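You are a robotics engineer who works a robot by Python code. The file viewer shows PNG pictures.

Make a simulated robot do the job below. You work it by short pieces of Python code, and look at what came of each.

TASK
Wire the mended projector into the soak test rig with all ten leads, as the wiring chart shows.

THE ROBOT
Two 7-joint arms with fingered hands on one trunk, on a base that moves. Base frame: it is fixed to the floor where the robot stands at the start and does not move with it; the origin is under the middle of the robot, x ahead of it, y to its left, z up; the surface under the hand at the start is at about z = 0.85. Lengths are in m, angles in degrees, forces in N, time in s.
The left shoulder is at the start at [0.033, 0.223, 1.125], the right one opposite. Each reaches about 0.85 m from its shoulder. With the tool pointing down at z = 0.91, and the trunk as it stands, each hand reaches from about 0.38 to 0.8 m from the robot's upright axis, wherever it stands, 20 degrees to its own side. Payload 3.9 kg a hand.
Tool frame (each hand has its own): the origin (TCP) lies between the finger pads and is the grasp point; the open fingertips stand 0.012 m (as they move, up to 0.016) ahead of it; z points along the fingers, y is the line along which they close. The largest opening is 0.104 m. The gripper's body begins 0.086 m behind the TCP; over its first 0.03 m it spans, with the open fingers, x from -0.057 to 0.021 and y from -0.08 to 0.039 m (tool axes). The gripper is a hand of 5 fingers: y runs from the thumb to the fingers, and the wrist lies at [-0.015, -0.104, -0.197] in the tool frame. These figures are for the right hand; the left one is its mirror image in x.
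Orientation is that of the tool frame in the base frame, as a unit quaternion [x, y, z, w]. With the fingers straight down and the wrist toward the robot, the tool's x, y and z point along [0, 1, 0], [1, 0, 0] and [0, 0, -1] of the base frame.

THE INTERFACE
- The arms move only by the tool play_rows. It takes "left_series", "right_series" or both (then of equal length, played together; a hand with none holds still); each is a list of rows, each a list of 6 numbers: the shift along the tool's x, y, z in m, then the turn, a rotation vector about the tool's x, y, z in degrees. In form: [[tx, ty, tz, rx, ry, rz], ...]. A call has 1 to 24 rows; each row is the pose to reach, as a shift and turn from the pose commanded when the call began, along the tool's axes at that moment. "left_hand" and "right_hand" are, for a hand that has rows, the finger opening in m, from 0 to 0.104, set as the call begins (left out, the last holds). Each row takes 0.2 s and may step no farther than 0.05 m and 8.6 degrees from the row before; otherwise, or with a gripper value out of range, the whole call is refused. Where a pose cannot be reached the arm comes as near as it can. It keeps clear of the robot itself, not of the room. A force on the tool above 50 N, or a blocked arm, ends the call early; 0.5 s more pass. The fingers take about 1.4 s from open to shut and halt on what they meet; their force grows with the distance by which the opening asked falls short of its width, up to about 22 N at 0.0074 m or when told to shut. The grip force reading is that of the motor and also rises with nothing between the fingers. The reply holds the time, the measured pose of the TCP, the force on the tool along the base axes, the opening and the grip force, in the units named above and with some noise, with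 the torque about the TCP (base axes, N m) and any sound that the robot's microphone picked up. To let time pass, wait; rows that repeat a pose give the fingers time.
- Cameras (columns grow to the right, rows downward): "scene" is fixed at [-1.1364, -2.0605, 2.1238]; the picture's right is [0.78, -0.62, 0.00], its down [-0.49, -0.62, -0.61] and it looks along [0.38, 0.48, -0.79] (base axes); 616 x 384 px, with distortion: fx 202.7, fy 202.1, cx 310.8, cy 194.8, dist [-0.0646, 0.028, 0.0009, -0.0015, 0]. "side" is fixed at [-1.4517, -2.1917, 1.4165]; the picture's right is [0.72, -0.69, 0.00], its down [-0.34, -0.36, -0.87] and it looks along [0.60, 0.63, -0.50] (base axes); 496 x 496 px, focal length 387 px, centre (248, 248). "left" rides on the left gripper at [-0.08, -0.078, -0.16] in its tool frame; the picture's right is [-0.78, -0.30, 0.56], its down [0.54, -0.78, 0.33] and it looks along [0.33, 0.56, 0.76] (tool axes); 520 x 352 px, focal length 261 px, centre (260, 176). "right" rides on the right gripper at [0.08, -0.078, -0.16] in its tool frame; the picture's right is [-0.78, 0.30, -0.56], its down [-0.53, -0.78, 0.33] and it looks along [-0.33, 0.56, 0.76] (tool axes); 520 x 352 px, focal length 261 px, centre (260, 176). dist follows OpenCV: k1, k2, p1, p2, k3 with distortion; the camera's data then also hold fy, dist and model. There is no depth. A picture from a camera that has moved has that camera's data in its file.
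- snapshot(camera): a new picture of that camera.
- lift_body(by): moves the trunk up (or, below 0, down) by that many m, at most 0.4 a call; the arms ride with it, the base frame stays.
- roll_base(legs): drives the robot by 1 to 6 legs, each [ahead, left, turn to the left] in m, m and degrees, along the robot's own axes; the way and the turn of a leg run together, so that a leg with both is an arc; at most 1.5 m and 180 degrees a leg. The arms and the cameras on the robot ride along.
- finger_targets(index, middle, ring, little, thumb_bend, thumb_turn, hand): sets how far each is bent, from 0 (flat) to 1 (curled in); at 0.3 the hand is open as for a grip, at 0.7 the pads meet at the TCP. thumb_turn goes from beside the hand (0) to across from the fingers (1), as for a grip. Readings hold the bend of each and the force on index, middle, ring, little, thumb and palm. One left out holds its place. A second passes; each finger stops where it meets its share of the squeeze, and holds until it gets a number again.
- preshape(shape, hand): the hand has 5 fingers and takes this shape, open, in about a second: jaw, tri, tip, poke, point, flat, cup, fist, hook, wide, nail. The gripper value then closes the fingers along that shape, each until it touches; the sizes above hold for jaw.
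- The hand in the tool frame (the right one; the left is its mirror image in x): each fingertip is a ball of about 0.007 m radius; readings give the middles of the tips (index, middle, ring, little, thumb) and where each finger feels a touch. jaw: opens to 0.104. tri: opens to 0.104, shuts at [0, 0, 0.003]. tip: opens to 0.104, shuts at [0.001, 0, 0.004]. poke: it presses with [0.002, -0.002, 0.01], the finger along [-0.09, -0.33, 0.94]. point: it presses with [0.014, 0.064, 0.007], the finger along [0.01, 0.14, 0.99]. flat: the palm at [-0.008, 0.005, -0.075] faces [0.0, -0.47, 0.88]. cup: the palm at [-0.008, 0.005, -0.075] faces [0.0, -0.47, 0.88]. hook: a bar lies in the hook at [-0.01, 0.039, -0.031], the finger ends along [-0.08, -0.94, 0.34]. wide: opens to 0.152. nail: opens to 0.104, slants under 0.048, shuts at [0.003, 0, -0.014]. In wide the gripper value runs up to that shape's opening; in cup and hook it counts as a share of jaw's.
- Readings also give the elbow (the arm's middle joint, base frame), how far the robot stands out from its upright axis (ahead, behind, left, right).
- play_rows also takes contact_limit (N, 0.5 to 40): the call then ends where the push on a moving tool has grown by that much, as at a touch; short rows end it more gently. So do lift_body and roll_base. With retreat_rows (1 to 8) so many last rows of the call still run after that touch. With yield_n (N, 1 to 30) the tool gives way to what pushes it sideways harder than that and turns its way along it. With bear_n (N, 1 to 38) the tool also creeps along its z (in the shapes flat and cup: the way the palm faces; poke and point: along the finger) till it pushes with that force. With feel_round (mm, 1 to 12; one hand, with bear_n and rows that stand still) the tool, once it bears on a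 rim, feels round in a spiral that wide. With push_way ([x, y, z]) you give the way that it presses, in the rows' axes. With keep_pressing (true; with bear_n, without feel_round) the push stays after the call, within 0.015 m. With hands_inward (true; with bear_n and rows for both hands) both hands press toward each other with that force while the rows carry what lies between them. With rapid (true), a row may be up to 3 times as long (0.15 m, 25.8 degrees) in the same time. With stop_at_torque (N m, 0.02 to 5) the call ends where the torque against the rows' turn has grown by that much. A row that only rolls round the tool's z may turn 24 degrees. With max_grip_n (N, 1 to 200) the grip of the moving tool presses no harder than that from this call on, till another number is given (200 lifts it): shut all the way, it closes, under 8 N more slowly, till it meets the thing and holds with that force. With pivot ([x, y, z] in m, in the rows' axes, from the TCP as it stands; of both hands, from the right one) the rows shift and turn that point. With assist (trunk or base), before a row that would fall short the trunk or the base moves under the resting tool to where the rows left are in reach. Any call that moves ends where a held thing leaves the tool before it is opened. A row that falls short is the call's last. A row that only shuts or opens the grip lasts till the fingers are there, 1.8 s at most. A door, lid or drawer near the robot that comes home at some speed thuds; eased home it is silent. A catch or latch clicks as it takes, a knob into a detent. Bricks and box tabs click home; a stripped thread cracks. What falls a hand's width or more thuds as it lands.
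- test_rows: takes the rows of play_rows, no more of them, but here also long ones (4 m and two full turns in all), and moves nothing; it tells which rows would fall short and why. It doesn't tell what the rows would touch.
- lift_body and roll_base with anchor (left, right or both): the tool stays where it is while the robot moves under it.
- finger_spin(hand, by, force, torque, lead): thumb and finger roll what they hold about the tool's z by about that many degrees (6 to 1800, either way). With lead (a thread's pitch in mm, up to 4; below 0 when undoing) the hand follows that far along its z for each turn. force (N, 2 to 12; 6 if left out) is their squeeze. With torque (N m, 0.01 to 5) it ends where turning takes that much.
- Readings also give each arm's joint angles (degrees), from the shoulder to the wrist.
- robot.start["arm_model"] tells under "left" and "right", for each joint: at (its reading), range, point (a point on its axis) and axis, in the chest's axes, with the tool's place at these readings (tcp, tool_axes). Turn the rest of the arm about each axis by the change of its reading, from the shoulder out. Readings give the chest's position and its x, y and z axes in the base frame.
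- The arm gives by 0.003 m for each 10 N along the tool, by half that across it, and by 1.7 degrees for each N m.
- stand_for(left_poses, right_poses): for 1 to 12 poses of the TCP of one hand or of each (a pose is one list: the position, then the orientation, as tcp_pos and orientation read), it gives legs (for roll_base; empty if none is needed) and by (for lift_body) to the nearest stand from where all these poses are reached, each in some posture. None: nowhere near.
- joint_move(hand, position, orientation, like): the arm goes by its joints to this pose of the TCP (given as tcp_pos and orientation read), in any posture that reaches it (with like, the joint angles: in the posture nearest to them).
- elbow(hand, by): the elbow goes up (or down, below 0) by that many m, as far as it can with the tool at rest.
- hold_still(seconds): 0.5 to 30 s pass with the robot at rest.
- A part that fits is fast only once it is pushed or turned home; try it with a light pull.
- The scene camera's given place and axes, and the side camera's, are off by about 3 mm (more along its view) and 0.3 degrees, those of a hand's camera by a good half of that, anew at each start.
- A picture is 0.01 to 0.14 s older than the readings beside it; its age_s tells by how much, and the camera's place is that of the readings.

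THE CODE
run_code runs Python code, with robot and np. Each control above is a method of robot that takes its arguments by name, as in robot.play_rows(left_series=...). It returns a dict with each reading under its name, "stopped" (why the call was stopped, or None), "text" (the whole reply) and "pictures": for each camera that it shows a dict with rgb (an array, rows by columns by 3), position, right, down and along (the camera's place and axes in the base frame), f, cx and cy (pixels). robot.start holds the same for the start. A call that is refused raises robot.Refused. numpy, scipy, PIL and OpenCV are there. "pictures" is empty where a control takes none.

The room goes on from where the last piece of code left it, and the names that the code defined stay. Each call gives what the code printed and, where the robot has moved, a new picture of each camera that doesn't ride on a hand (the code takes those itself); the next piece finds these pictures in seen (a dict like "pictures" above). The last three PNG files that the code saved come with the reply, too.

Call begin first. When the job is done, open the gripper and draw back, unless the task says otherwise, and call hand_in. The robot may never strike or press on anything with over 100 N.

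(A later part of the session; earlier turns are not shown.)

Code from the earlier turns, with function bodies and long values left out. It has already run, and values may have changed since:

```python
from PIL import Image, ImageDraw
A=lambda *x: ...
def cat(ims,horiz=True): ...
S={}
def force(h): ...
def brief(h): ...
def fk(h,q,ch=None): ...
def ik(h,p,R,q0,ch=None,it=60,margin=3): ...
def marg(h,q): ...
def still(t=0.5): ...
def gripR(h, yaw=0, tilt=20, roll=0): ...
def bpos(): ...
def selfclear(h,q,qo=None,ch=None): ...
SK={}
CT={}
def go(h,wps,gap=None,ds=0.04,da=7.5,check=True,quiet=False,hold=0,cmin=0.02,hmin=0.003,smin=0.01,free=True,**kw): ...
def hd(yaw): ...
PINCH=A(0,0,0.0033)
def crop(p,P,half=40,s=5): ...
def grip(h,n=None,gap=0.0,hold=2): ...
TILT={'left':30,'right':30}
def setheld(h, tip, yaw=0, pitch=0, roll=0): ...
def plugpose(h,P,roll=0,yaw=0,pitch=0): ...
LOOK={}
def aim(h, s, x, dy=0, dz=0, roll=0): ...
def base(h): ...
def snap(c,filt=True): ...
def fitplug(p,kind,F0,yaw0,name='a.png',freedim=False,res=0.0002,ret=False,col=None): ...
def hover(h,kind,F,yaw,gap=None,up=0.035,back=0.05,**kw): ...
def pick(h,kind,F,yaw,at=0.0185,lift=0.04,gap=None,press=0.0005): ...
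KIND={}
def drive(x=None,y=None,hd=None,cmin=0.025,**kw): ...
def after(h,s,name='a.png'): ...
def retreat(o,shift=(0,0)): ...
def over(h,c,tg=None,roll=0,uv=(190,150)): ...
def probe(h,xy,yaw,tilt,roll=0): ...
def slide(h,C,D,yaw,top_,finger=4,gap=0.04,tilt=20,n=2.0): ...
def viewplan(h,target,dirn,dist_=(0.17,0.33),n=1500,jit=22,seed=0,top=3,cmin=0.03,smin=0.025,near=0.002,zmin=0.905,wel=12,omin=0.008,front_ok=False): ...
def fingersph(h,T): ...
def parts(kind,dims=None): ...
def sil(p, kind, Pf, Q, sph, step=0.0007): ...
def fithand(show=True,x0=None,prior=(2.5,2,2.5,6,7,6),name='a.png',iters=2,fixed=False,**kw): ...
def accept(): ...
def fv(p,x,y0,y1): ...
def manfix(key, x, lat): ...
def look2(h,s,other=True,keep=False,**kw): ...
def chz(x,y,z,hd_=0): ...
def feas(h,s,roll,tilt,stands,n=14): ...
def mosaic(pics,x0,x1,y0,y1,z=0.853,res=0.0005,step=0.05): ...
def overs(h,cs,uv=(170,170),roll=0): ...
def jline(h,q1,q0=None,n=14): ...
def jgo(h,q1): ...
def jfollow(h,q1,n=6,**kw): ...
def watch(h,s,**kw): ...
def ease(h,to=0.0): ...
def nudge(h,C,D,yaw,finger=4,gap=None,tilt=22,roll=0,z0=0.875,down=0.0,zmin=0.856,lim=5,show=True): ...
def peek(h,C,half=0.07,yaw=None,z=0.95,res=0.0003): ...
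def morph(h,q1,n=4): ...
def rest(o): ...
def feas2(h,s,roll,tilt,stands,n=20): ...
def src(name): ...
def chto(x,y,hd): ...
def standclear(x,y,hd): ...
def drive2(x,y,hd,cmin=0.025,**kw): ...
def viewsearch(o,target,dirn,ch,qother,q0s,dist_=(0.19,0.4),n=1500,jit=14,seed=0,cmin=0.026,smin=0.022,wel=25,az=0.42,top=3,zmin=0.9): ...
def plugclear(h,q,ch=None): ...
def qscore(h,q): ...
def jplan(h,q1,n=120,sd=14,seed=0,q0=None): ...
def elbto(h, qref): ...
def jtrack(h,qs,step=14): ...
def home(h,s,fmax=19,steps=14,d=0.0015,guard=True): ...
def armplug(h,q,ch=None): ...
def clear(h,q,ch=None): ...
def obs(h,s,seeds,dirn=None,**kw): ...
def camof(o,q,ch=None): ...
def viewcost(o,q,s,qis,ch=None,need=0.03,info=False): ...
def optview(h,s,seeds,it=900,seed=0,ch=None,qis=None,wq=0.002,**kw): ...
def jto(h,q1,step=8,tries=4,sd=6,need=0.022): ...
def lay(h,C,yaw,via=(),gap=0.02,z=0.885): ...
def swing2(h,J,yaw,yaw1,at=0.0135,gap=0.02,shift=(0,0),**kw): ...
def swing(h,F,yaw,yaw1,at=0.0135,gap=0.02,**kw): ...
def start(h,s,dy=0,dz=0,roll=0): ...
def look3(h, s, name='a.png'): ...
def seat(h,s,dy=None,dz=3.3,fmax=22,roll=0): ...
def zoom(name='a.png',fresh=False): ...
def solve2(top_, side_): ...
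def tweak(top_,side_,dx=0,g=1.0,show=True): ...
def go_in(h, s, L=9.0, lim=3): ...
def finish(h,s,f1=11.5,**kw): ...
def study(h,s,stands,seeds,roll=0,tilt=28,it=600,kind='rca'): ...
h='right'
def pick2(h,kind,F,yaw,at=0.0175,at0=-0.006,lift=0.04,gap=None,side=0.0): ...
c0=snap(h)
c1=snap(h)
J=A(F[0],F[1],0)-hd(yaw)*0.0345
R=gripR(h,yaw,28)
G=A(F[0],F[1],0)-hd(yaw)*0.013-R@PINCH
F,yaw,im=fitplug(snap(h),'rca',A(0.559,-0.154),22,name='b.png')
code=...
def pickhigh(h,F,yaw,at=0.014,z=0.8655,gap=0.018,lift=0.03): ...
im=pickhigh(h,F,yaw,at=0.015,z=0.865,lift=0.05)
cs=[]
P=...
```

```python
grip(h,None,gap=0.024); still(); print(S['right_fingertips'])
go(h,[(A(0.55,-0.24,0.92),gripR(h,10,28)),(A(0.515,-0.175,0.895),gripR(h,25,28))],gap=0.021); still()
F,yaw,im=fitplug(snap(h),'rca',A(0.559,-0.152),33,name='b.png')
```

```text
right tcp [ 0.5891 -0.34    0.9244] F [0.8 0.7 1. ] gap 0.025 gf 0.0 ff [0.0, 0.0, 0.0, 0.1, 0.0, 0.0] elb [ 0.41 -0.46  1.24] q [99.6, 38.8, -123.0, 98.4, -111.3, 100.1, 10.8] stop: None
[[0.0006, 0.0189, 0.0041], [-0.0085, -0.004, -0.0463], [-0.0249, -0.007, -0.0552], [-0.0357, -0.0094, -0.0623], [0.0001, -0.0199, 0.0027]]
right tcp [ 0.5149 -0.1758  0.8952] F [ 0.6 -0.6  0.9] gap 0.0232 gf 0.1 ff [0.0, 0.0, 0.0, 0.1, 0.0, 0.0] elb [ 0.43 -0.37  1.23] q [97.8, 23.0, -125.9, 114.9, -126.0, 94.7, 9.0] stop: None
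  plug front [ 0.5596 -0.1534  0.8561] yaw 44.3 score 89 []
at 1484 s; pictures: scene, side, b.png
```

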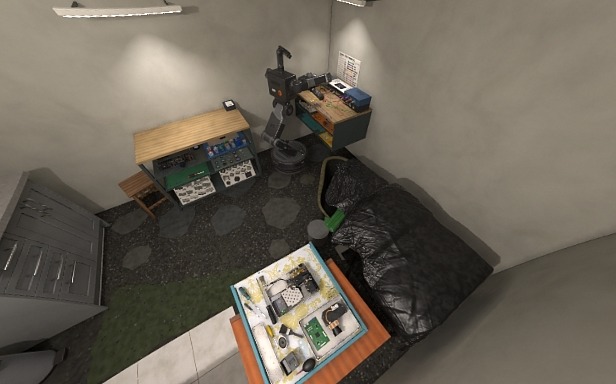

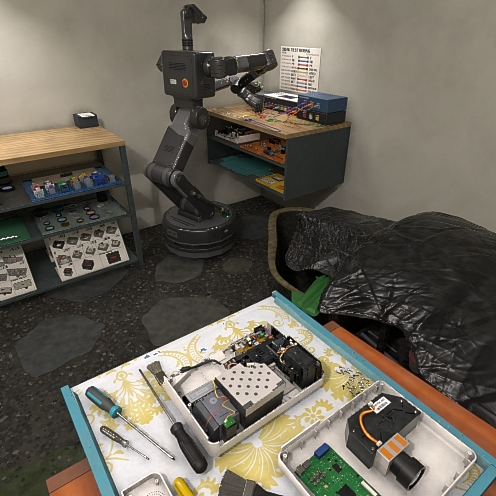

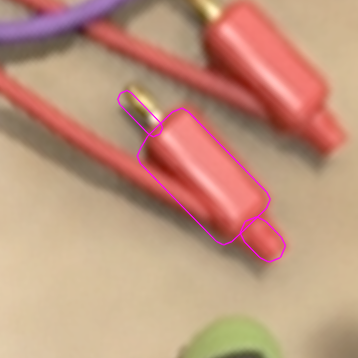

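```python
F=A(0.5603,-0.1543,0.856); yaw=38
im=pick(h,'rca',F,yaw,at=0.0195,gap=0.018,press=0.0003,lift=0.05); cs=[]; print(S['right_fingertips'])
assert S['right_finger forces'][0]>3
for P,yw in ((A(0.55,-0.25,0.92),0),(A(0.59,-0.34,0.925),-15)):
    r=go(h,(P,gripR(h,yw,28)),ds=0.012,da=5,contact_limit=3); still(); cs.append(snap(h))
    if r['stopped']: break
cat([im]+[crop(c,c['T'][0],90,2) for c in cs]).save('a.png')
```

```text
>> stopped in row 9 (right hand): the force on the tool changed by as much as was asked; the commanded pose now lies on the row's line, as far along as the tool got
right tcp [ 0.5446 -0.1668  0.8631] F [-0.2 -0.9  2.1] gap 0.016 gf 0.0 ff [0.0, 0.0, 0.0, 0.0, 2.5, 0.1] elb [ 0.43 -0.39  1.22] q [96.1, 25.2, -130.8, 111.2, -137.8, 83.0, -0.5] stop: stopped in row 9 (right hand): the force on the tool changed by as much as was asked; the commanded pose now lies on the row's line, as far along as the tool got
right tcp [ 0.5433 -0.1682  0.8629] F [ 0.  -1.1  3.5] gap 0.0005 gf 5.6 ff [8.6, 0.0, 0.0, 0.0, 7.1, 0.0] elb [ 0.43 -0.39  1.22] q [96.1, 25.3, -130.8, 111.3, -137.9, 82.9, -0.5] stop: None
right tcp [ 0.5431 -0.1678  0.8629] F [-0.4  0.   3.8] gap 0.0002 gf 21.7 ff [22.4, 0.0, 0.1, 0.1, 23.4, 0.0] elb [ 0.43 -0.39  1.22] q [96.1, 25.3, -130.8, 111.3, -137.9, 82.9, -0.5] stop: None
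right tcp [ 0.543  -0.1671  0.9125] F [-1.1 -0.2  0. ] gap 0.0002 gf 10.0 ff [12.7, 0.0, 0.0, 0.1, 12.6, 0.0] elb [ 0.43 -0.4   1.25] q [102.2, 27.9, -128.0, 116.1, -133.0, 85.3, -3.9] stop: None
[[0.0008, 0.0081, 0.0051], [-0.0097, -0.002, -0.0592], [-0.025, -0.0042, -0.066], [-0.0369, -0.0048, -0.0707], [-0.0014, -0.0123, 0.0036]]
right tcp [ 0.5486 -0.2513  0.9198] F [-0.3  0.1 -0.1] gap 0.0002 gf 9.8 ff [12.6, 0.0, 0.1, 0.0, 12.6, 0.1] elb [ 0.42 -0.41  1.23] q [98.7, 30.0, -121.8, 107.1, -113.8, 101.3, 14.3] stop: None
right tcp [ 0.5892 -0.3409  0.9256] F [1.1 0.4 0.2] gap 0.0002 gf 10.3 ff [12.7, 0.1, 0.0, 0.0, 12.7, 0.1] elb [ 0.41 -0.46  1.24] q [99.4, 38.6, -123.3, 98.2, -111.7, 99.9, 10.6] stop: None
at 1504 s; pictures: scene, side, a.png
```

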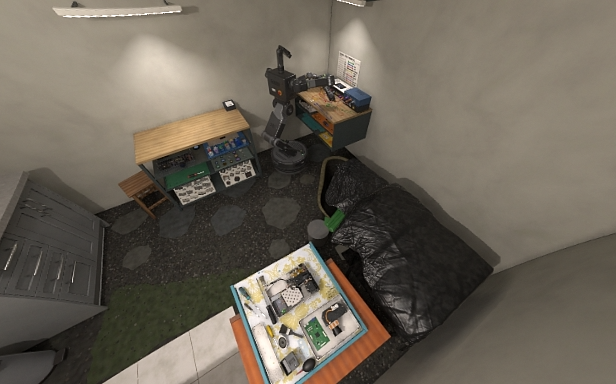

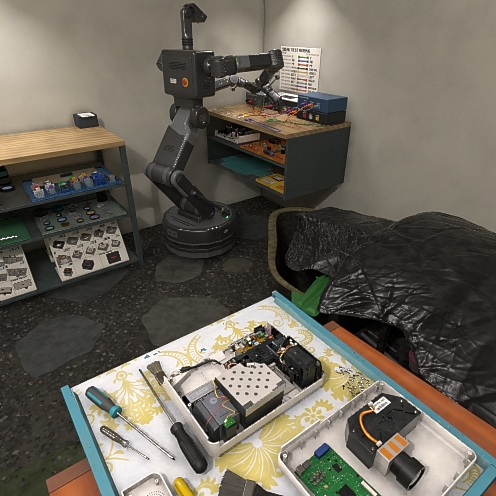

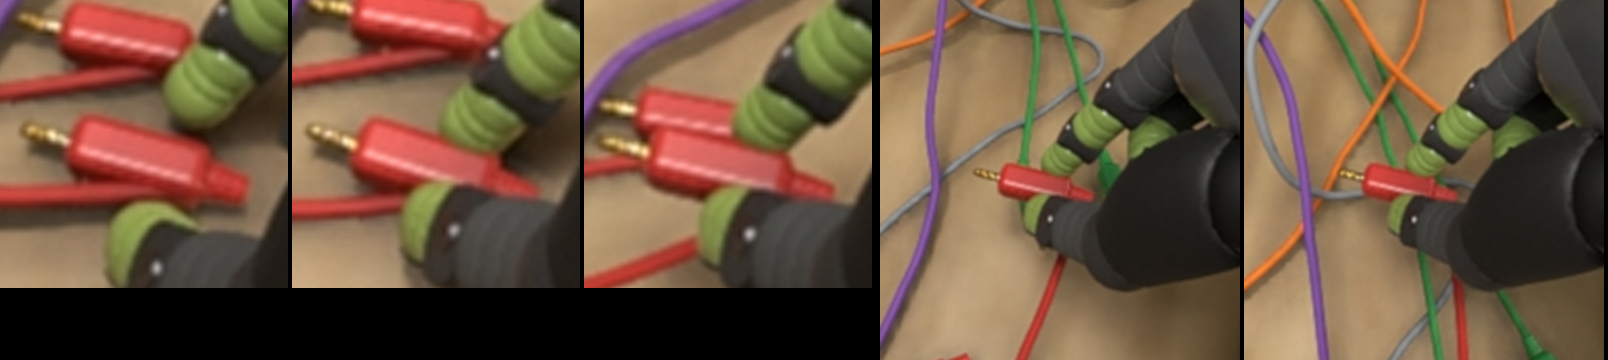

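```python
go(h,(A(0.60,-0.27,0.925),gripR(h,-5,28)),ds=0.015,contact_limit=3)
b=bpos(); drive2(0.135,-0.15,b[2],contact_limit=5)
s='P_RIGHT'; LOOK.clear(); setheld(h,(31.3,2.5,-6),yaw=5)
go(h,[plugpose(h,SK[s]+A(-0.035,-0.01,0.022)),plugpose(h,SK[s]+A(-0.016,0,0))],ds=0.01,da=5,contact_limit=3); still(); print(force(h),marg(h,A(S['right_joint angles'])))
qv=optview(h,s,[A(S['left_joint angles']),A([45,0,-20,75,-130,33,20]),A([45,0,-20,80,-110,40,-40])],it=900,wq=0.0005)
```

```text
right tcp [ 0.5998 -0.2705  0.925 ] F [-0.7  0.3  0. ] gap 0.0002 gf 9.9 ff [12.7, 0.0, 0.0, 0.1, 12.6, 0.0] elb [ 0.42 -0.42  1.24] q [98.1, 30.3, -121.5, 95.4, -113.2, 98.7, 7.2] stop: None
   left clear 0.025 tcp [0.847 0.075 1.022] elb [0.34 0.17 1.01]
   right clear 0.026 tcp [ 0.703 -0.291  0.927] elb [ 0.53 -0.43  1.24]
base [ 0.1337 -0.1534 14.85  ] None [0.763, 0.351, 0.326, 0.452]
right tcp [ 0.7263 -0.1945  0.8897] F [-0.1  0.2 -0.2] gap 0.0002 gf 10.6 ff [12.6, 0.1, 0.0, 0.0, 12.6, 0.0] elb [ 0.53 -0.33  1.2 ] q [90.2, 12.8, -118.7, 73.2, -111.3, 97.5, 3.9] stop: None
[-0.3844 -0.149  -0.1   ] 17.5
   cost 6.57 pen 0.00 D 0.33 el 6 az 19 uv [73. 36.] cl [0.04  0.034 0.033 0.071 0.035] q [ 32.  -3. -20.  69. -76.  21. -57.] cam [0.659 0.113 0.92 ]
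   cost 6.60 pen 0.00 D 0.33 el 7 az 21 uv [68. 33.] cl [0.044 0.03  0.035 0.067 0.039] q [  33.   -3.  -22.   72. -108.   17.  -19.] cam [0.65  0.111 0.924]
   cost 6.41 pen 0.00 D 0.32 el 6 az 17 uv [71. 32.] cl [0.037 0.034 0.032 0.074 0.032] q [ 37.   5. -35.  65. -25.  20. -96.] cam [0.671 0.113 0.917]
at 1517 s; pictures: scene, side
```

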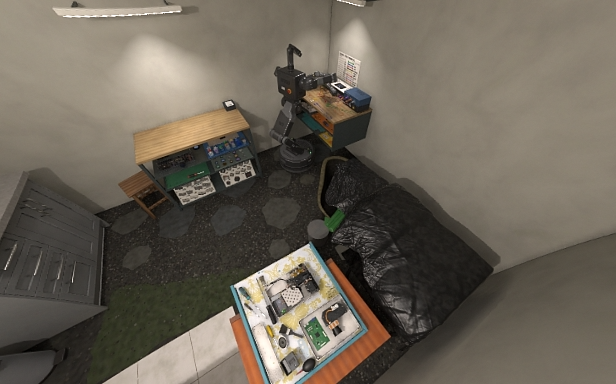

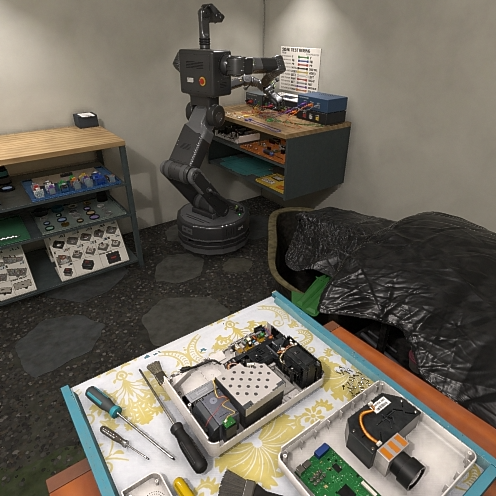

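```python
t=open('lib49.py').read(); t=t[t.index('def viewcost'):t.index('def optview')].replace('cam[2]-0.885','cam[2]-CAMZ'); open('lib60.py','w').write('CAMZ=0.925\n'+t); exec(compile('CAMZ=0.925\n'+t,'lib60.py','exec'))
qv=optview(h,s,[A(S['left_joint angles']),A([40,0,-22,72,-110,25,-15])],it=900,wq=0.002)
jto('left',qv,step=10); look2(h,s,prior=(2.5,2,2.5,3,10,8))
```

```text
cost 7.25 pen 0.00 D 0.34 el 13 az 17 uv [63. 38.] cl [0.063 0.034 0.033 0.086 0.033] q [  38.    2.  -27.   72. -118.   19.   -6.] cam [0.664 0.125 0.958]
   cost 7.20 pen 0.00 D 0.34 el 12 az 20 uv [66. 38.] cl [0.065 0.036 0.03  0.081 0.03 ] q [  38.    4.  -31.   74. -135.   18.   16.] cam [0.651 0.12  0.955]
  via [  45.    5.  -27.   68. -132.   27.   22.] score 0.032 cap 0.031
left tcp [0.8012 0.0163 1.026 ] F [-0.2  0.7  0.7] gap 0.0177 gf 0.0 ff [0.0, 0.1, 0.0, 0.0, 0.0, 0.0] elb [0.29 0.13 0.96] q [38.0, 4.3, -31.3, 74.4, -133.5, 17.8, 15.5] stop: None
  fix right [-0.3 -0.8  0.1] ['LEFT']
  fix left [-1.6 -0.2 -1.3] ['RIGHT', 'LEFT']
  fit [ 1.1  1.4 -2.5 -0.6 -0.8  1.7] tip [-15.6   0.9  -2.7] yaw 1.4 pitch -0.7 roll -0.7
at 1519 s; pictures: scene, side, a.png
```

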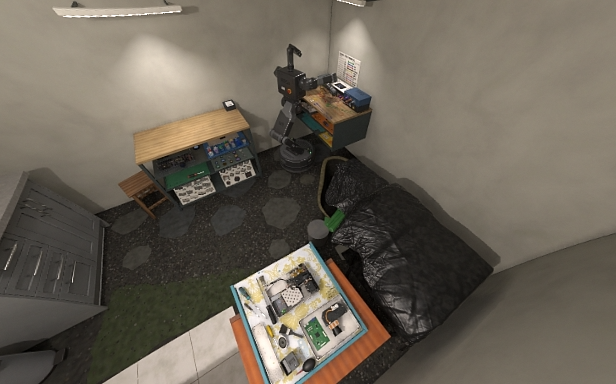

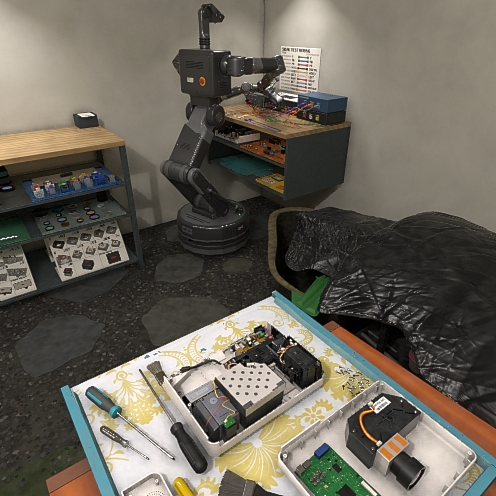

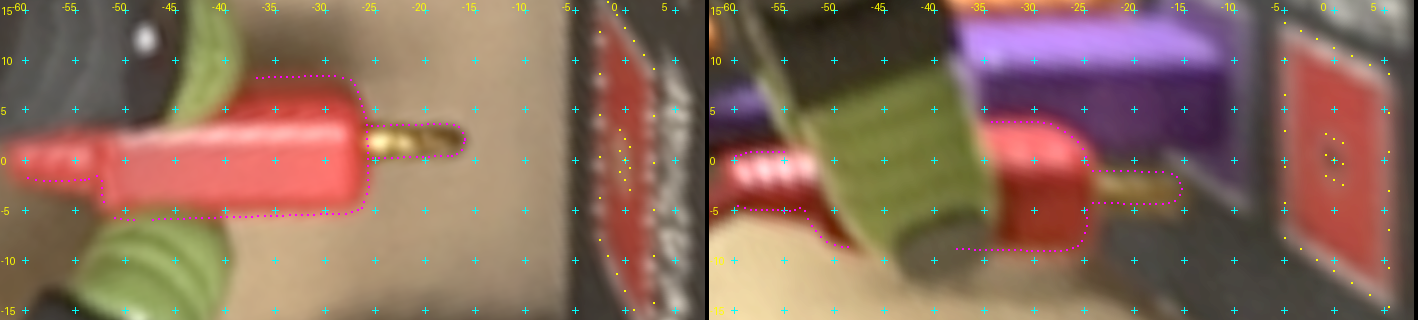

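```python
code='''
def near(h,s,x=-4.5,roll=0):
    accept(); go(h,aim(h,s,x,roll=roll),ds=0.004,da=3,contact_limit=3,quiet=True); still()
    P,R=base(h); T=(P+LOOK['off'],LOOK['Roff']@R); b=snap(h); b['T']=T; b['position']=T[0]+T[1]@CT[h][0]; b['right'],b['down'],b['along']=(T[1]@CT[h][1]).T
    LOOK['b']=b; LOOK['a']=dict(LOOK['a'],rgb=snap(LOOK['a']['cam'])['rgb']); fithand(prior=(2,1.5,1.5,3,5,4),name='b.png'); zoom(fresh=True)
'''
open('lib61.py','w').write(code); exec(compile(code,'lib61.py','exec'))
near(h,s)
```

```text
in grip [32.2  4.7 -8.8] off [-0.3 -1.   0. ]
  fit [-0.1  0.7  1.1 -1.6 -0.3 -0.9] tip [-5.1  0.1  0.7] yaw -1.0 pitch -0.4 roll -1.5
at 1520 s; pictures: scene, side, b.png, a.png
```

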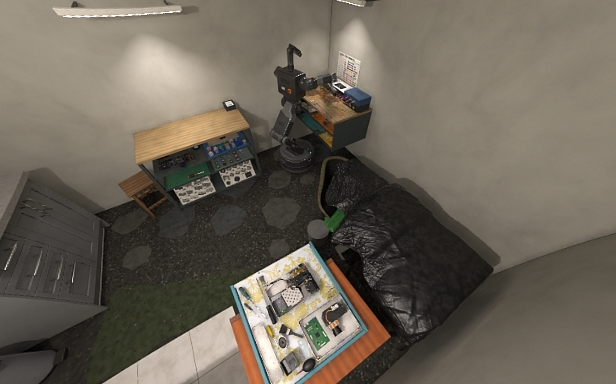

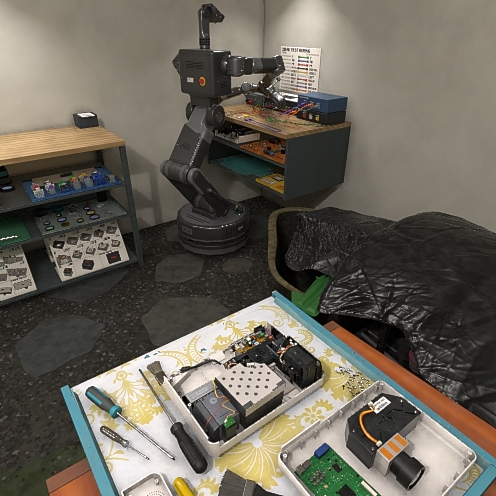

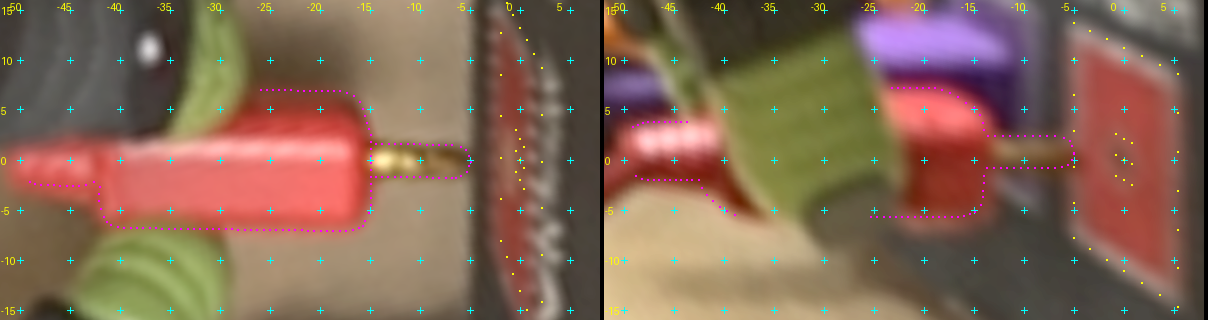

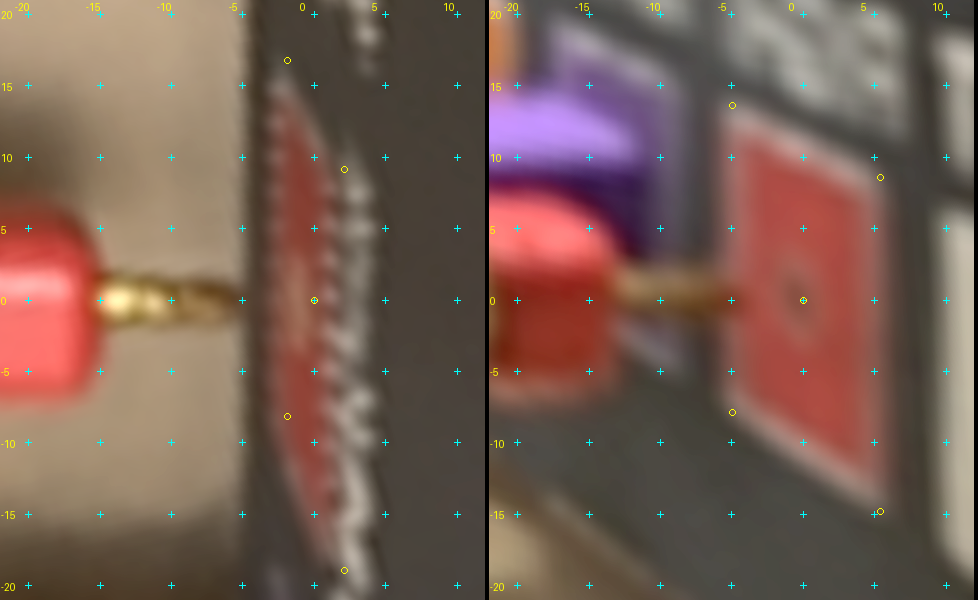

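```python
accept(); tweak(0,0.2,show=False); go_in(h,s)
a=snap('left'); crop(a,SK[s]-A(0.04,0,0),60,8).save('b.png')
```

```text
in grip [32.   4.9 -7.8] off [-0.7 -1.3  0.2]
move -0.09 -0.22
  >> stopped in row 10 (right hand): the force on the tool changed by as much as was asked; the commanded pose now lies on the row's line, as far along as the tool got
right tcp [ 0.7446 -0.1977  0.8904] F [-0.2  0.6 -0.1] gap 0.0002 gf 18.6 ff [21.4, 0.1, 0.0, 0.0, 21.4, 0.0] elb [ 0.53 -0.32  1.19] q [89.7, 11.7, -118.4, 68.0, -111.2, 96.5, 1.5] stop: stopped in row 10 (right hand): the force on the tool changed by as much as was asked; the commanded pose now lies on the row's line, as far along as the tool got
entered [ 1.9 -2.9 -0.6] [ 0.2  0.2 -0.7]
0 read [ 2.3 -1.8 -0.5] F [-2.   0.2  0.5] gf 21.9
1 read [ 2.7 -2.   1.1] F [-4.8 -0.4 -0.3] gf 21.6
2 read [ 3.2 -2.   1.1] F [-5.2 -1.1 -0.2] gf 22.4
at 1527 s; pictures: scene, side, a.png, b.png
```

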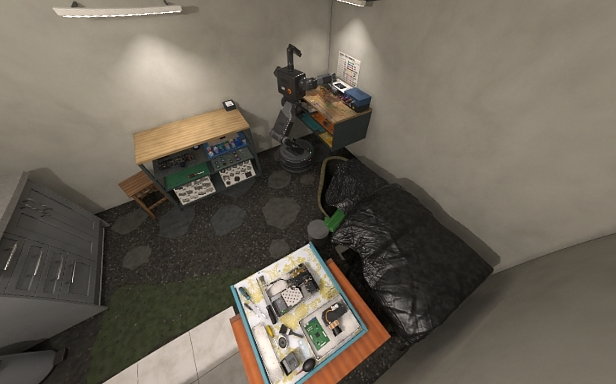

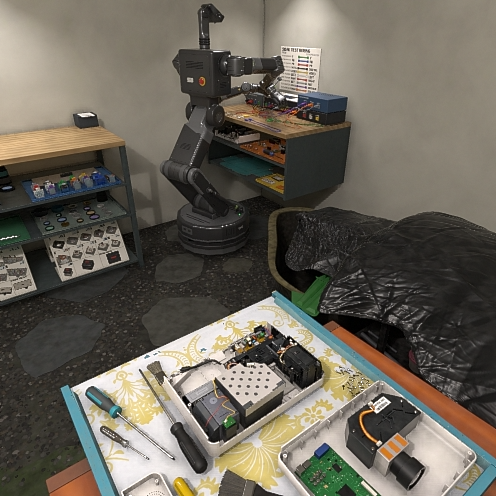

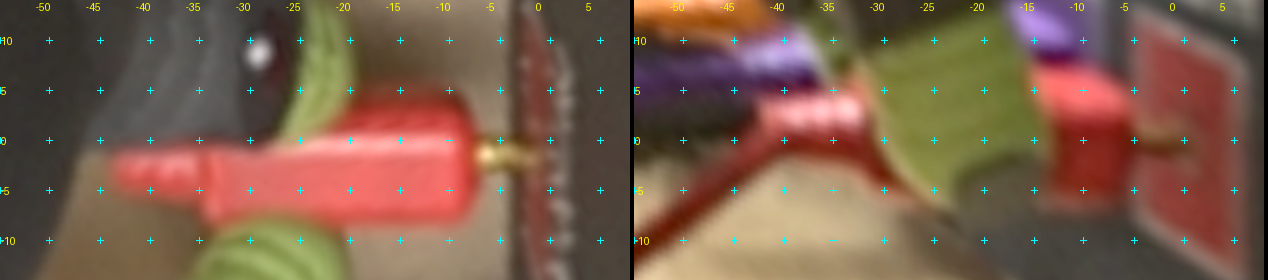

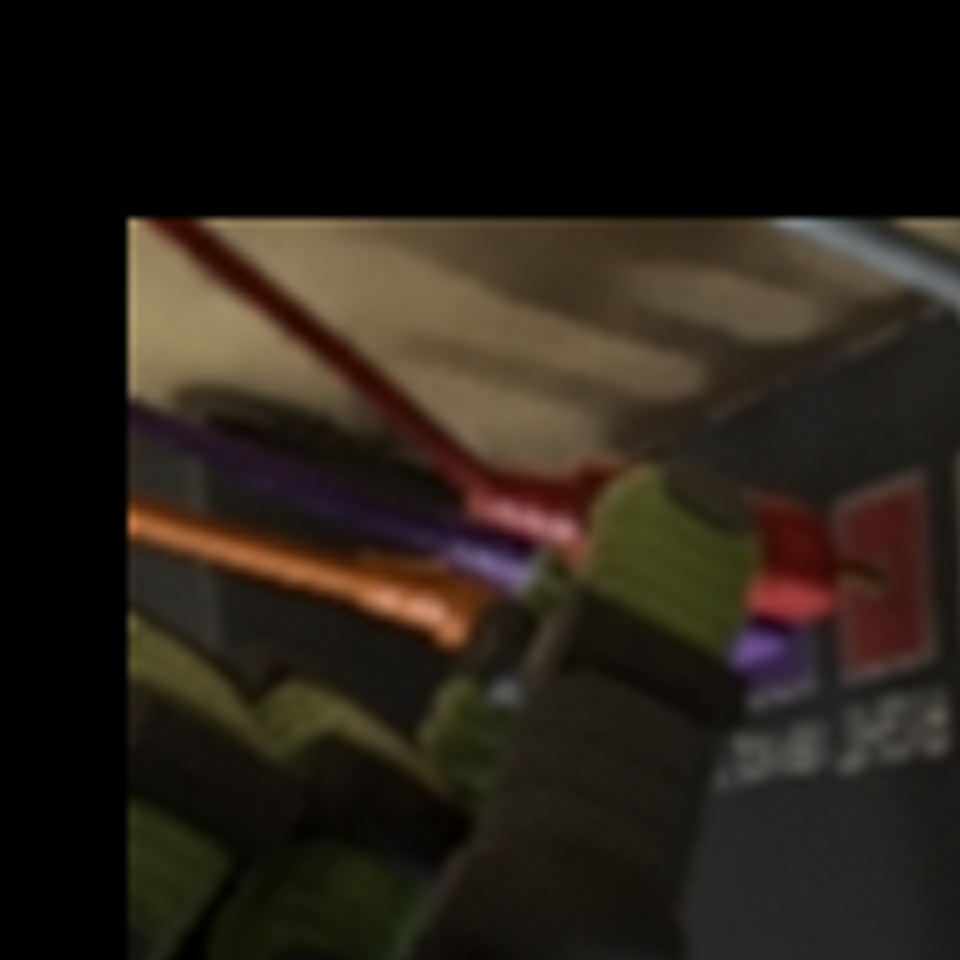

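```python
P,R=base(h); go(h,(P+A(0,0.0012,0),R),check=False,free=False,quiet=True); finish(h,s,f1=13)
```

```text
0 read [4.6 0.  0. ] F [-7.2 -1.6  0.1] gf 22.3
1 read [ 5.1 -0.7 -0.7] F [-8.5 -0.9  1.2] gf 21.7
2 read [ 6.1 -0.6  1.2] F [-9.9 -1.1  1.7] gf 22.3
  >> heard: snap
3 read [ 8.  -0.5  0.8] F [-8.  -0.6  1.3] gf 21.7
4 read [ 9.6 -1.6  0.5] F [-8.9 -1.8  0.5] gf 21.9
eased [-1.3 -1.8  0.4]
right tcp [ 0.7508 -0.1945  0.8912] F [-0.3  0.9 -1. ] gap 0.019 gf 0.0 ff [0.0, 0.1, 0.0, 0.0, 0.0, 0.0] elb [ 0.53 -0.32  1.19] q [89.5, 11.0, -118.4, 65.6, -111.3, 95.9, -0.1] stop: None
right tcp [ 0.7319 -0.1933  0.9313] F [-0.5 -0.4 -0.3] gap 0.019 gf 0.0 ff [0.0, 0.0, 0.1, 0.0, 0.1, 0.0] elb [ 0.53 -0.34  1.22] q [94.3, 13.8, -116.7, 74.6, -109.1, 100.7, 2.8] stop: None
at 1539 s; pictures: scene, side, c.png, a.png
```

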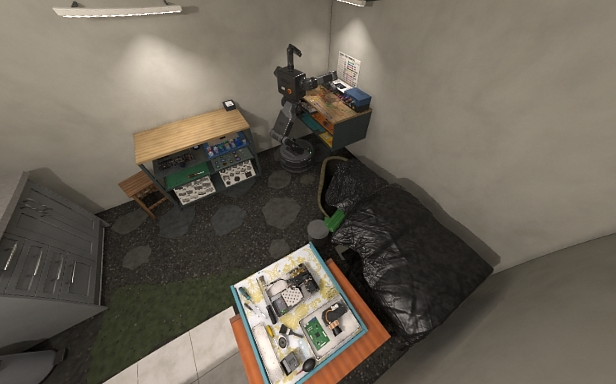

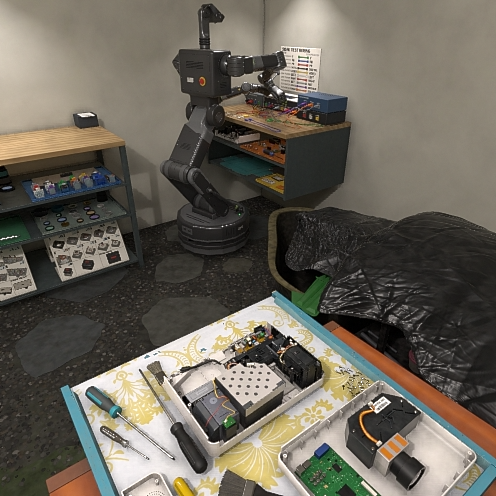

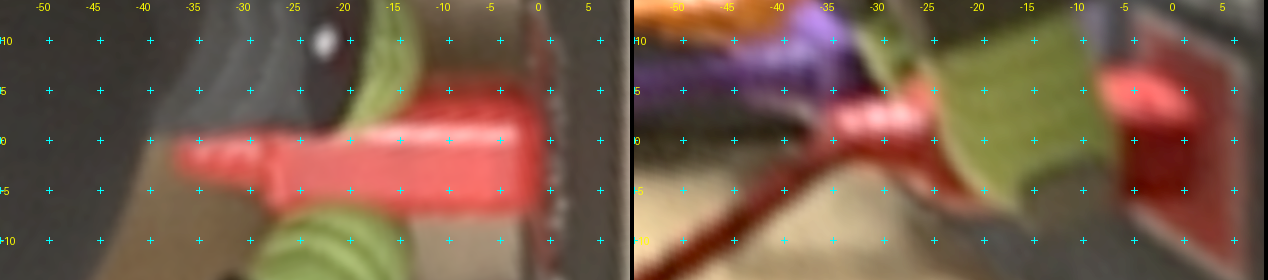

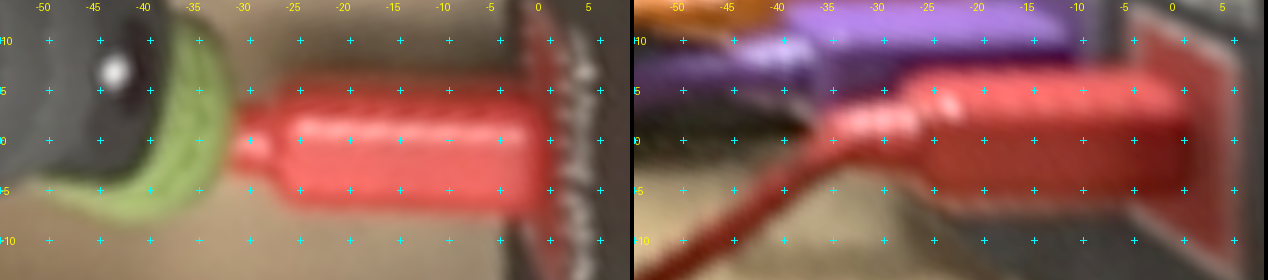

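```python
go(h,(A(0.69,-0.21,0.97),gripR(h,15,28)))
b=bpos(); drive2(0.08,-0.16,b[2])
pics=overs('right',[(0.55,-0.16,1.13),(0.55,-0.33,1.13)],roll=0)
print(len(pics)); mosaic(pics,0.40,0.79,-0.55,0.13,res=0.0005).save('a.png')
```

```text
right tcp [ 0.6901 -0.2089  0.9701] F [-0.5 -0.3  0.9] gap 0.019 gf 0.0 ff [0.0, 0.0, 0.0, 0.0, 0.0, 0.0] elb [ 0.53 -0.41  1.26] q [103.3, 25.8, -119.1, 102.9, -116.8, 97.0, -1.8] stop: None
   left clear 0.044 tcp [0.745 0.009 1.027] elb [0.24 0.13 0.96]
   right clear 0.088 tcp [ 0.635 -0.216  0.971] elb [ 0.47 -0.42  1.26]
base [ 0.0794 -0.1584 14.85  ] None [0.705, 0.352, 0.308, 0.424]
2
at 1548 s; pictures: scene, side, a.png
```

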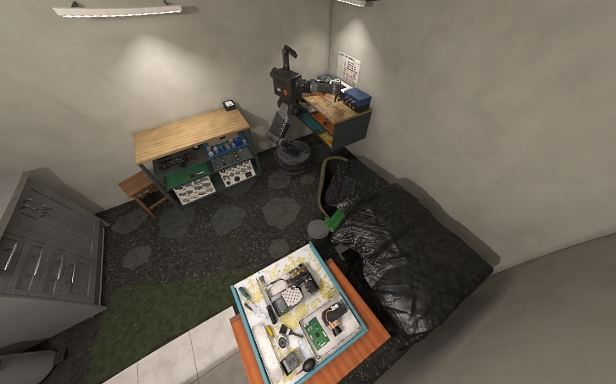

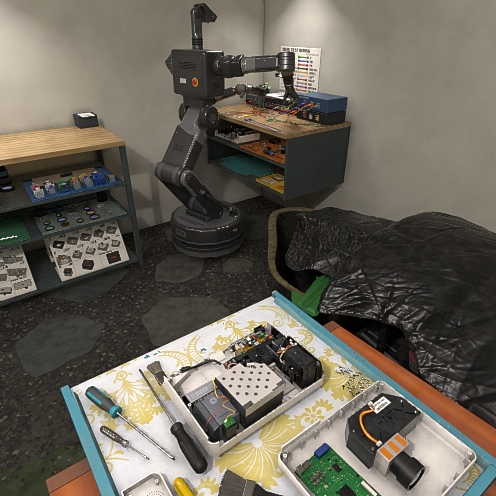

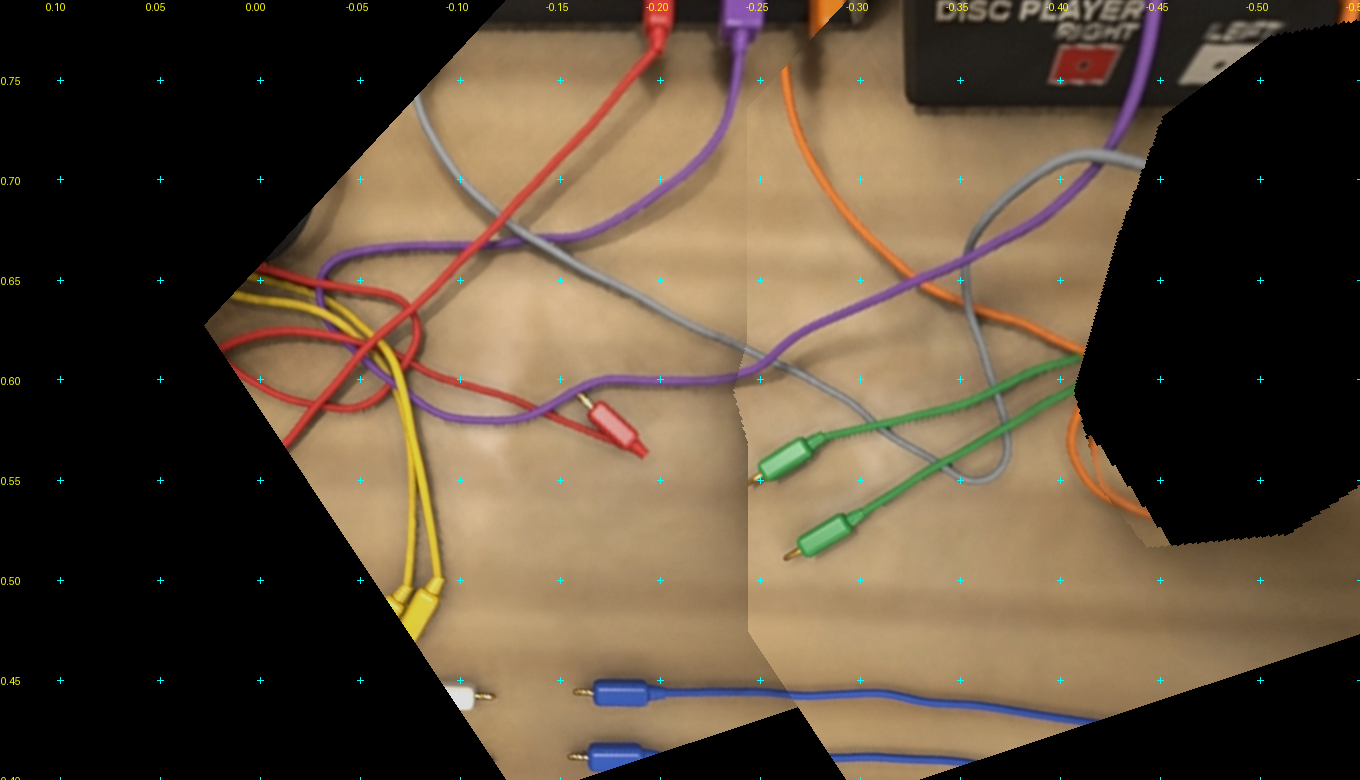

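```python
TILT[h]=35
go(h,(A(0.56,-0.22,0.95),gripR(h,47,35)))
F,yaw,im=hover(h,'rca',A(0.587,-0.166),45,gap=0.019,back=0.04)
```

```text
right tcp [ 0.561  -0.2205  0.9519] F [0. 0. 0.] gap 0.019 gf 0.1 ff [0.0, 0.0, 0.0, 0.0, 0.0, 0.1] elb [ 0.45 -0.52  1.21] q [93.2, 45.3, -116.4, 131.6, -151.3, 91.0, -13.6] stop: None
right tcp [ 0.5581 -0.1936  0.8968] F [0.1 0.3 0.4] gap 0.019 gf 0.1 ff [0.1, 0.0, 0.1, 0.1, 0.1, 0.0] elb [ 0.46 -0.48  1.17] q [85.1, 36.9, -117.5, 124.3, -155.9, 93.2, -7.5] stop: None
  plug front [ 0.5864 -0.1656  0.8561] yaw 49.0 score 127 []
at 1553 s; pictures: scene, side, a.png
```

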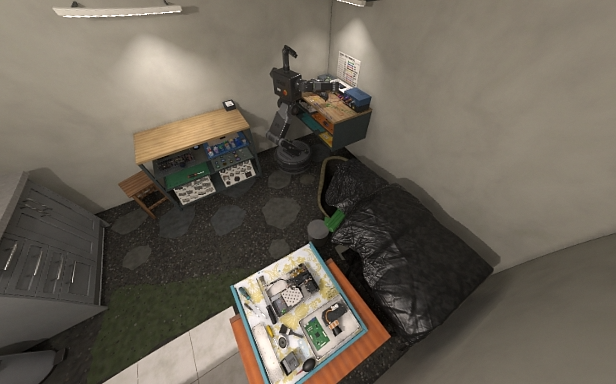

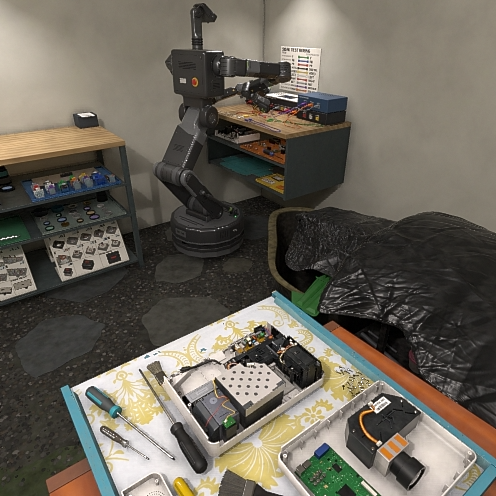

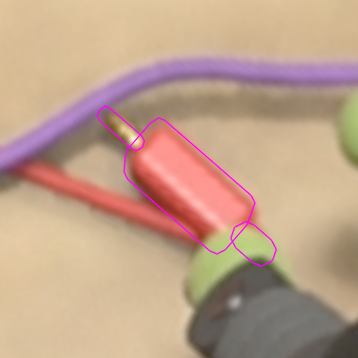

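```python
F=A(0.5862,-0.166,0.856); yaw=46
im=pick(h,'rca',F,yaw,at=0.0185,gap=0.018,press=0.0003,lift=0.003); print(S['right_fingertips'])
assert S['right_finger forces'][0]>3
P,R=base(h); go(h,[(P-hd(yaw)*0.014+A(0,0,0.004),R),(P-hd(yaw)*0.02+A(0,0,0.05),R)],ds=0.006,contact_limit=3,quiet=True); cs=[]
for P,yw in ((A(0.565,-0.28,0.92),5),(A(0.575,-0.36,0.915),-5)):
    r=go(h,(P,gripR(h,yw,35)),ds=0.012,da=5,contact_limit=3); still(); cs.append(snap(h))
    if r['stopped']: break
cat([im]+[crop(c,c['T'][0],90,2) for c in cs]).save('a.png'); Image.fromarray(cs[-1]['rgb']).resize((1040,704),Image.LANCZOS).save('b.png')
```

```text
>> stopped in row 9 (right hand): the force on the tool changed by as much as was asked; the commanded pose now lies on the row's line, as far along as the tool got
right tcp [ 0.573  -0.1807  0.8624] F [0.4 0.3 1.3] gap 0.0188 gf 0.0 ff [0.0, 0.0, 0.0, 0.0, 0.9, 0.0] elb [ 0.47 -0.46  1.15] q [81.5, 34.1, -118.5, 117.0, -158.8, 88.6, -7.6] stop: stopped in row 9 (right hand): the force on the tool changed by as much as was asked; the commanded pose now lies on the row's line, as far along as the tool got
right tcp [ 0.5729 -0.1807  0.8629] F [ 0.1 -0.5  1.7] gap 0.0025 gf 5.5 ff [5.4, 0.0, 0.0, 0.0, 5.4, 0.0] elb [ 0.47 -0.46  1.15] q [81.5, 34.1, -118.4, 117.0, -158.8, 88.6, -7.6] stop: None
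right tcp [ 0.5728 -0.1805  0.8628] F [-0.3 -0.2  2.1] gap 0.002 gf 11.1 ff [19.7, 0.0, 0.0, 0.0, 20.2, 0.1] elb [ 0.47 -0.46  1.15] q [81.5, 34.1, -118.4, 117.0, -158.8, 88.6, -7.6] stop: None
right tcp [ 0.5714 -0.1801  0.8661] F [ 0.8 -0.4 -0.8] gap 0.0006 gf 9.5 ff [10.8, 0.0, 0.1, 0.0, 10.7, 0.0] elb [ 0.46 -0.47  1.16] q [81.5, 34.3, -118.5, 117.7, -159.4, 89.3, -7.2] stop: None
[[0.0016, 0.0103, 0.0055], [-0.0083, -0.0017, -0.0585], [-0.0248, -0.0041, -0.065], [-0.0369, -0.0063, -0.0722], [0.0003, -0.0125, 0.0036]]
right tcp [ 0.5635 -0.2803  0.9198] F [-0.1 -0.2  0.2] gap 0.001 gf 9.6 ff [11.0, 0.0, 0.0, 0.1, 11.4, 0.0] elb [ 0.47 -0.45  1.21] q [93.7, 32.4, -120.5, 118.3, -124.9, 107.5, 22.5] stop: None
right tcp [ 0.5744 -0.3613  0.9164] F [-0.   0.2 -0.4] gap 0.001 gf 10.4 ff [11.0, 0.0, 0.0, 0.0, 11.3, 0.0] elb [ 0.45 -0.51  1.22] q [94.4, 43.2, -122.8, 118.3, -126.0, 106.2, 22.5] stop: None
at 1574 s; pictures: scene, side, a.png, b.png
```

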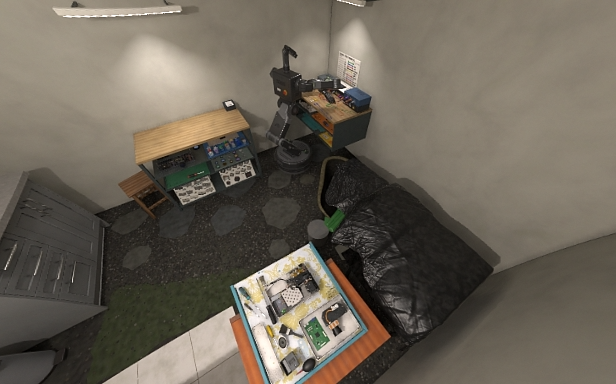

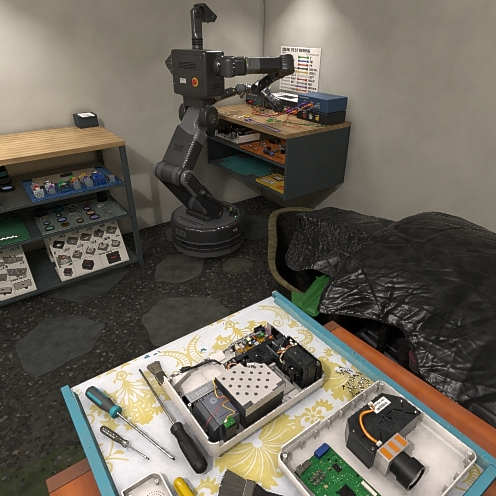

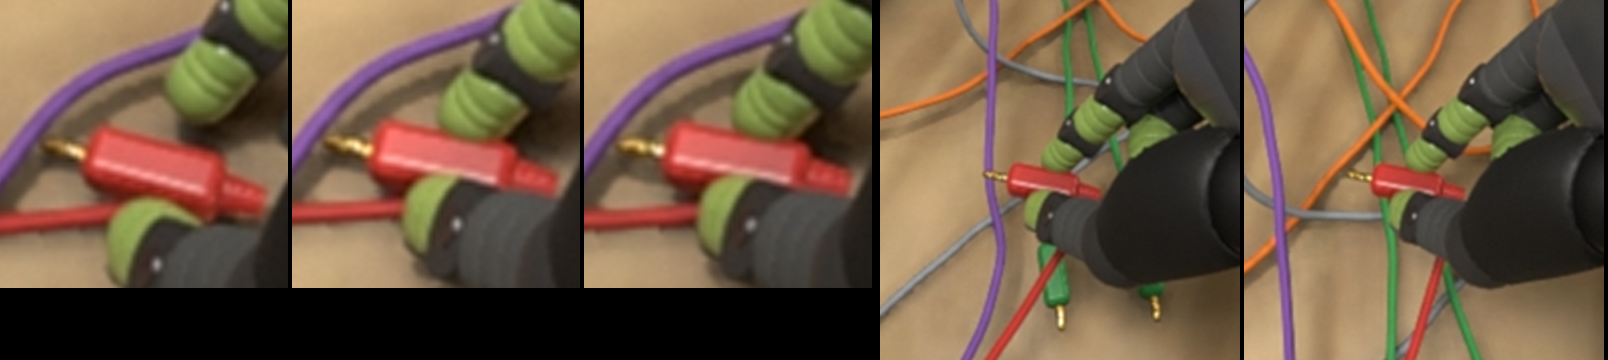

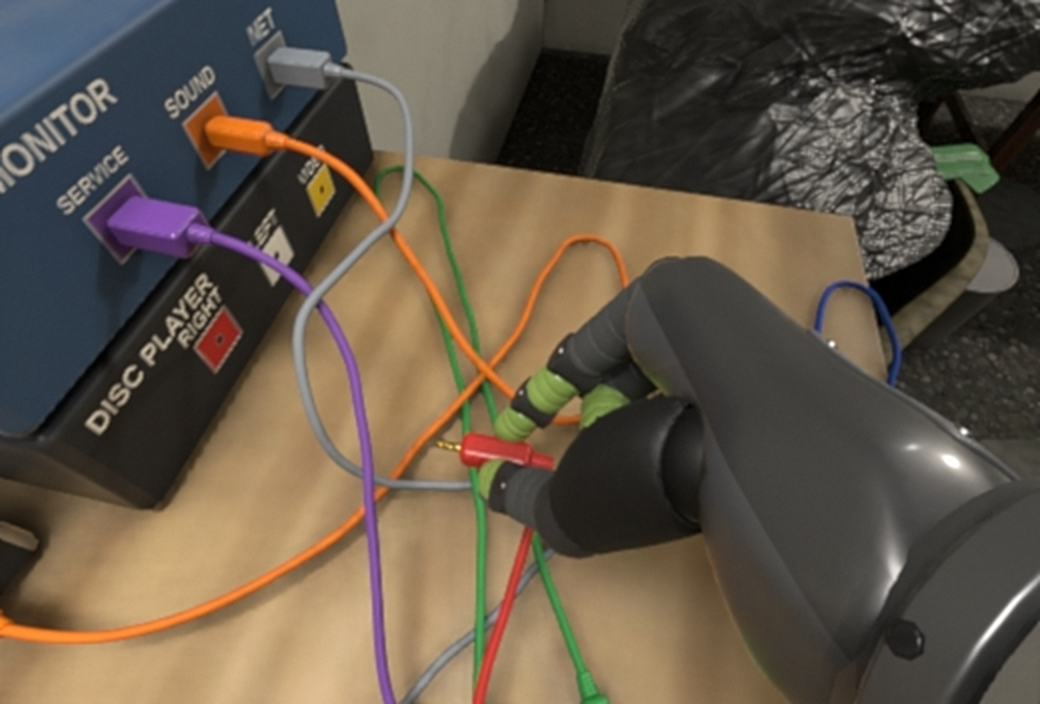

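```python
s='D_RIGHT'; CAMZ=0.90
out=study('right',s,[(0.08,-0.24,1.196,15),(0.10,-0.32,1.196,10),(0.12,-0.30,1.196,-5)],[A([40,4,-30,74,-130,20,10]),A([60,10,-60,90,-120,50,-30])],tilt=35,it=750)
```

```text
(0.08, -0.24, 1.196, 15) [  99.   32. -129.   96. -123.   90.   10.] marg 18 18 e 0.0000 clear 0.041
   cost 6.77 pen 0.00 D 0.30 el 9 az 19 uv [130.  43.] cl [0.053 0.033 0.034 0.061 0.033] q [  46.  -12.  -39.   58. -142.   19.   33.] cam [ 0.627 -0.122  0.933]
   cost 7.86 pen 0.00 D 0.33 el 23 az 21 uv [464.  97.] cl [0.081 0.057 0.032 0.031 0.109] q [ 49.   9. -53.  81. -90.  72. -52.] cam [ 0.614 -0.121  1.009]
(0.1, -0.32, 1.196, 10) [  97.   14. -126.   86. -116.   92.   11.] marg 21 21 e 0.0000 clear 0.041
   cost 6.20 pen 0.00 D 0.30 el 10 az 17 uv [72. 38.] cl [0.051 0.036 0.034 0.066 0.033] q [  34.   -5.  -23.   75. -138.   20.    9.] cam [ 0.636 -0.123  0.933]
   cost 11.06 pen 0.02 D 0.42 el 44 az 16 uv [74. 42.] cl [0.162 0.142 0.034 0.239 0.275] q [  74.   27.  -71.   94. -136.   16.   22.] cam [ 0.638 -0.109  1.175]
(0.12, -0.3, 1.196, -5) [  94.    0. -122.   79. -121.   91.    3.] marg 23 21 e 0.0000 clear 0.041
   cost 6.97 pen 0.00 D 0.30 el 9 az 14 uv [157.  46.] cl [0.032 0.033 0.041 0.063 0.032] q [  30.   20.  -26.   92. -133.   28.   38.] cam [ 0.65  -0.115  0.932]
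   cost 10.49 pen 0.00 D 0.42 el 38 az 14 uv [64. 44.] cl [0.031 0.126 0.046 0.21  0.243] q [  38.    7.  -11.  107. -156.   62.    9.] cam [ 0.643 -0.082  1.143]
at 1574 s; pictures: none, as the robot has not moved
```

```python
ch=chto(0.10,-0.32,10); qr,e=ik('right',*base('right'),A(S['right_joint angles']),ch); ql=A(S['left_joint angles'])
print(qr.round(0),e,selfclear('right',qr,ql,ch),clear('left',ql,ch),fk('left',ql,ch)[0])
P,R=base(h); go(h,(A(0.60,-0.37,0.91),gripR(h,0,35)),ds=0.01,contact_limit=3)
drive(0.10,-0.32,10,anchor='right'); brief('right'); brief('left')
```

```text
[  90.   10. -115.   98. -113.  111.   27.] 4.3726399972830136e-07 0.05044722292136457 0.07318088180240385 [ 0.7788 -0.2087  1.0273]
right tcp [ 0.5999 -0.3691  0.909 ] F [-0.7 -0.1 -0.9] gap 0.001 gf 9.7 ff [11.0, 0.1, 0.0, 0.0, 11.4, 0.0] elb [ 0.44 -0.52  1.22] q [95.5, 45.7, -125.1, 116.2, -131.4, 100.5, 15.2] stop: None
base [ 0.1004 -0.3207 10.35  ] None [0.705, 0.351, 0.309, 0.35]
right tcp [ 0.6002 -0.3702  0.9113] F [ 0.2  0.  -0.4] gap 0.001 gf 9.7 ff [11.1, 0.0, 0.0, 0.0, 11.4, 0.0] elb [ 0.48 -0.54  1.19] q [89.2, 13.8, -114.8, 98.5, -120.1, 108.5, 20.0] stop: None
left tcp [ 0.7796 -0.2084  1.0254] F [ 0.8  0.1 -0.7] gap 0.0177 gf 0.1 ff [0.0, 0.0, 0.0, 0.0, 0.0, 0.0] elb [ 0.28 -0.04  0.96] q [38.1, 4.5, -31.6, 74.3, -133.1, 17.6, 15.4] stop: None
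at 1581 s; pictures: scene, side
```

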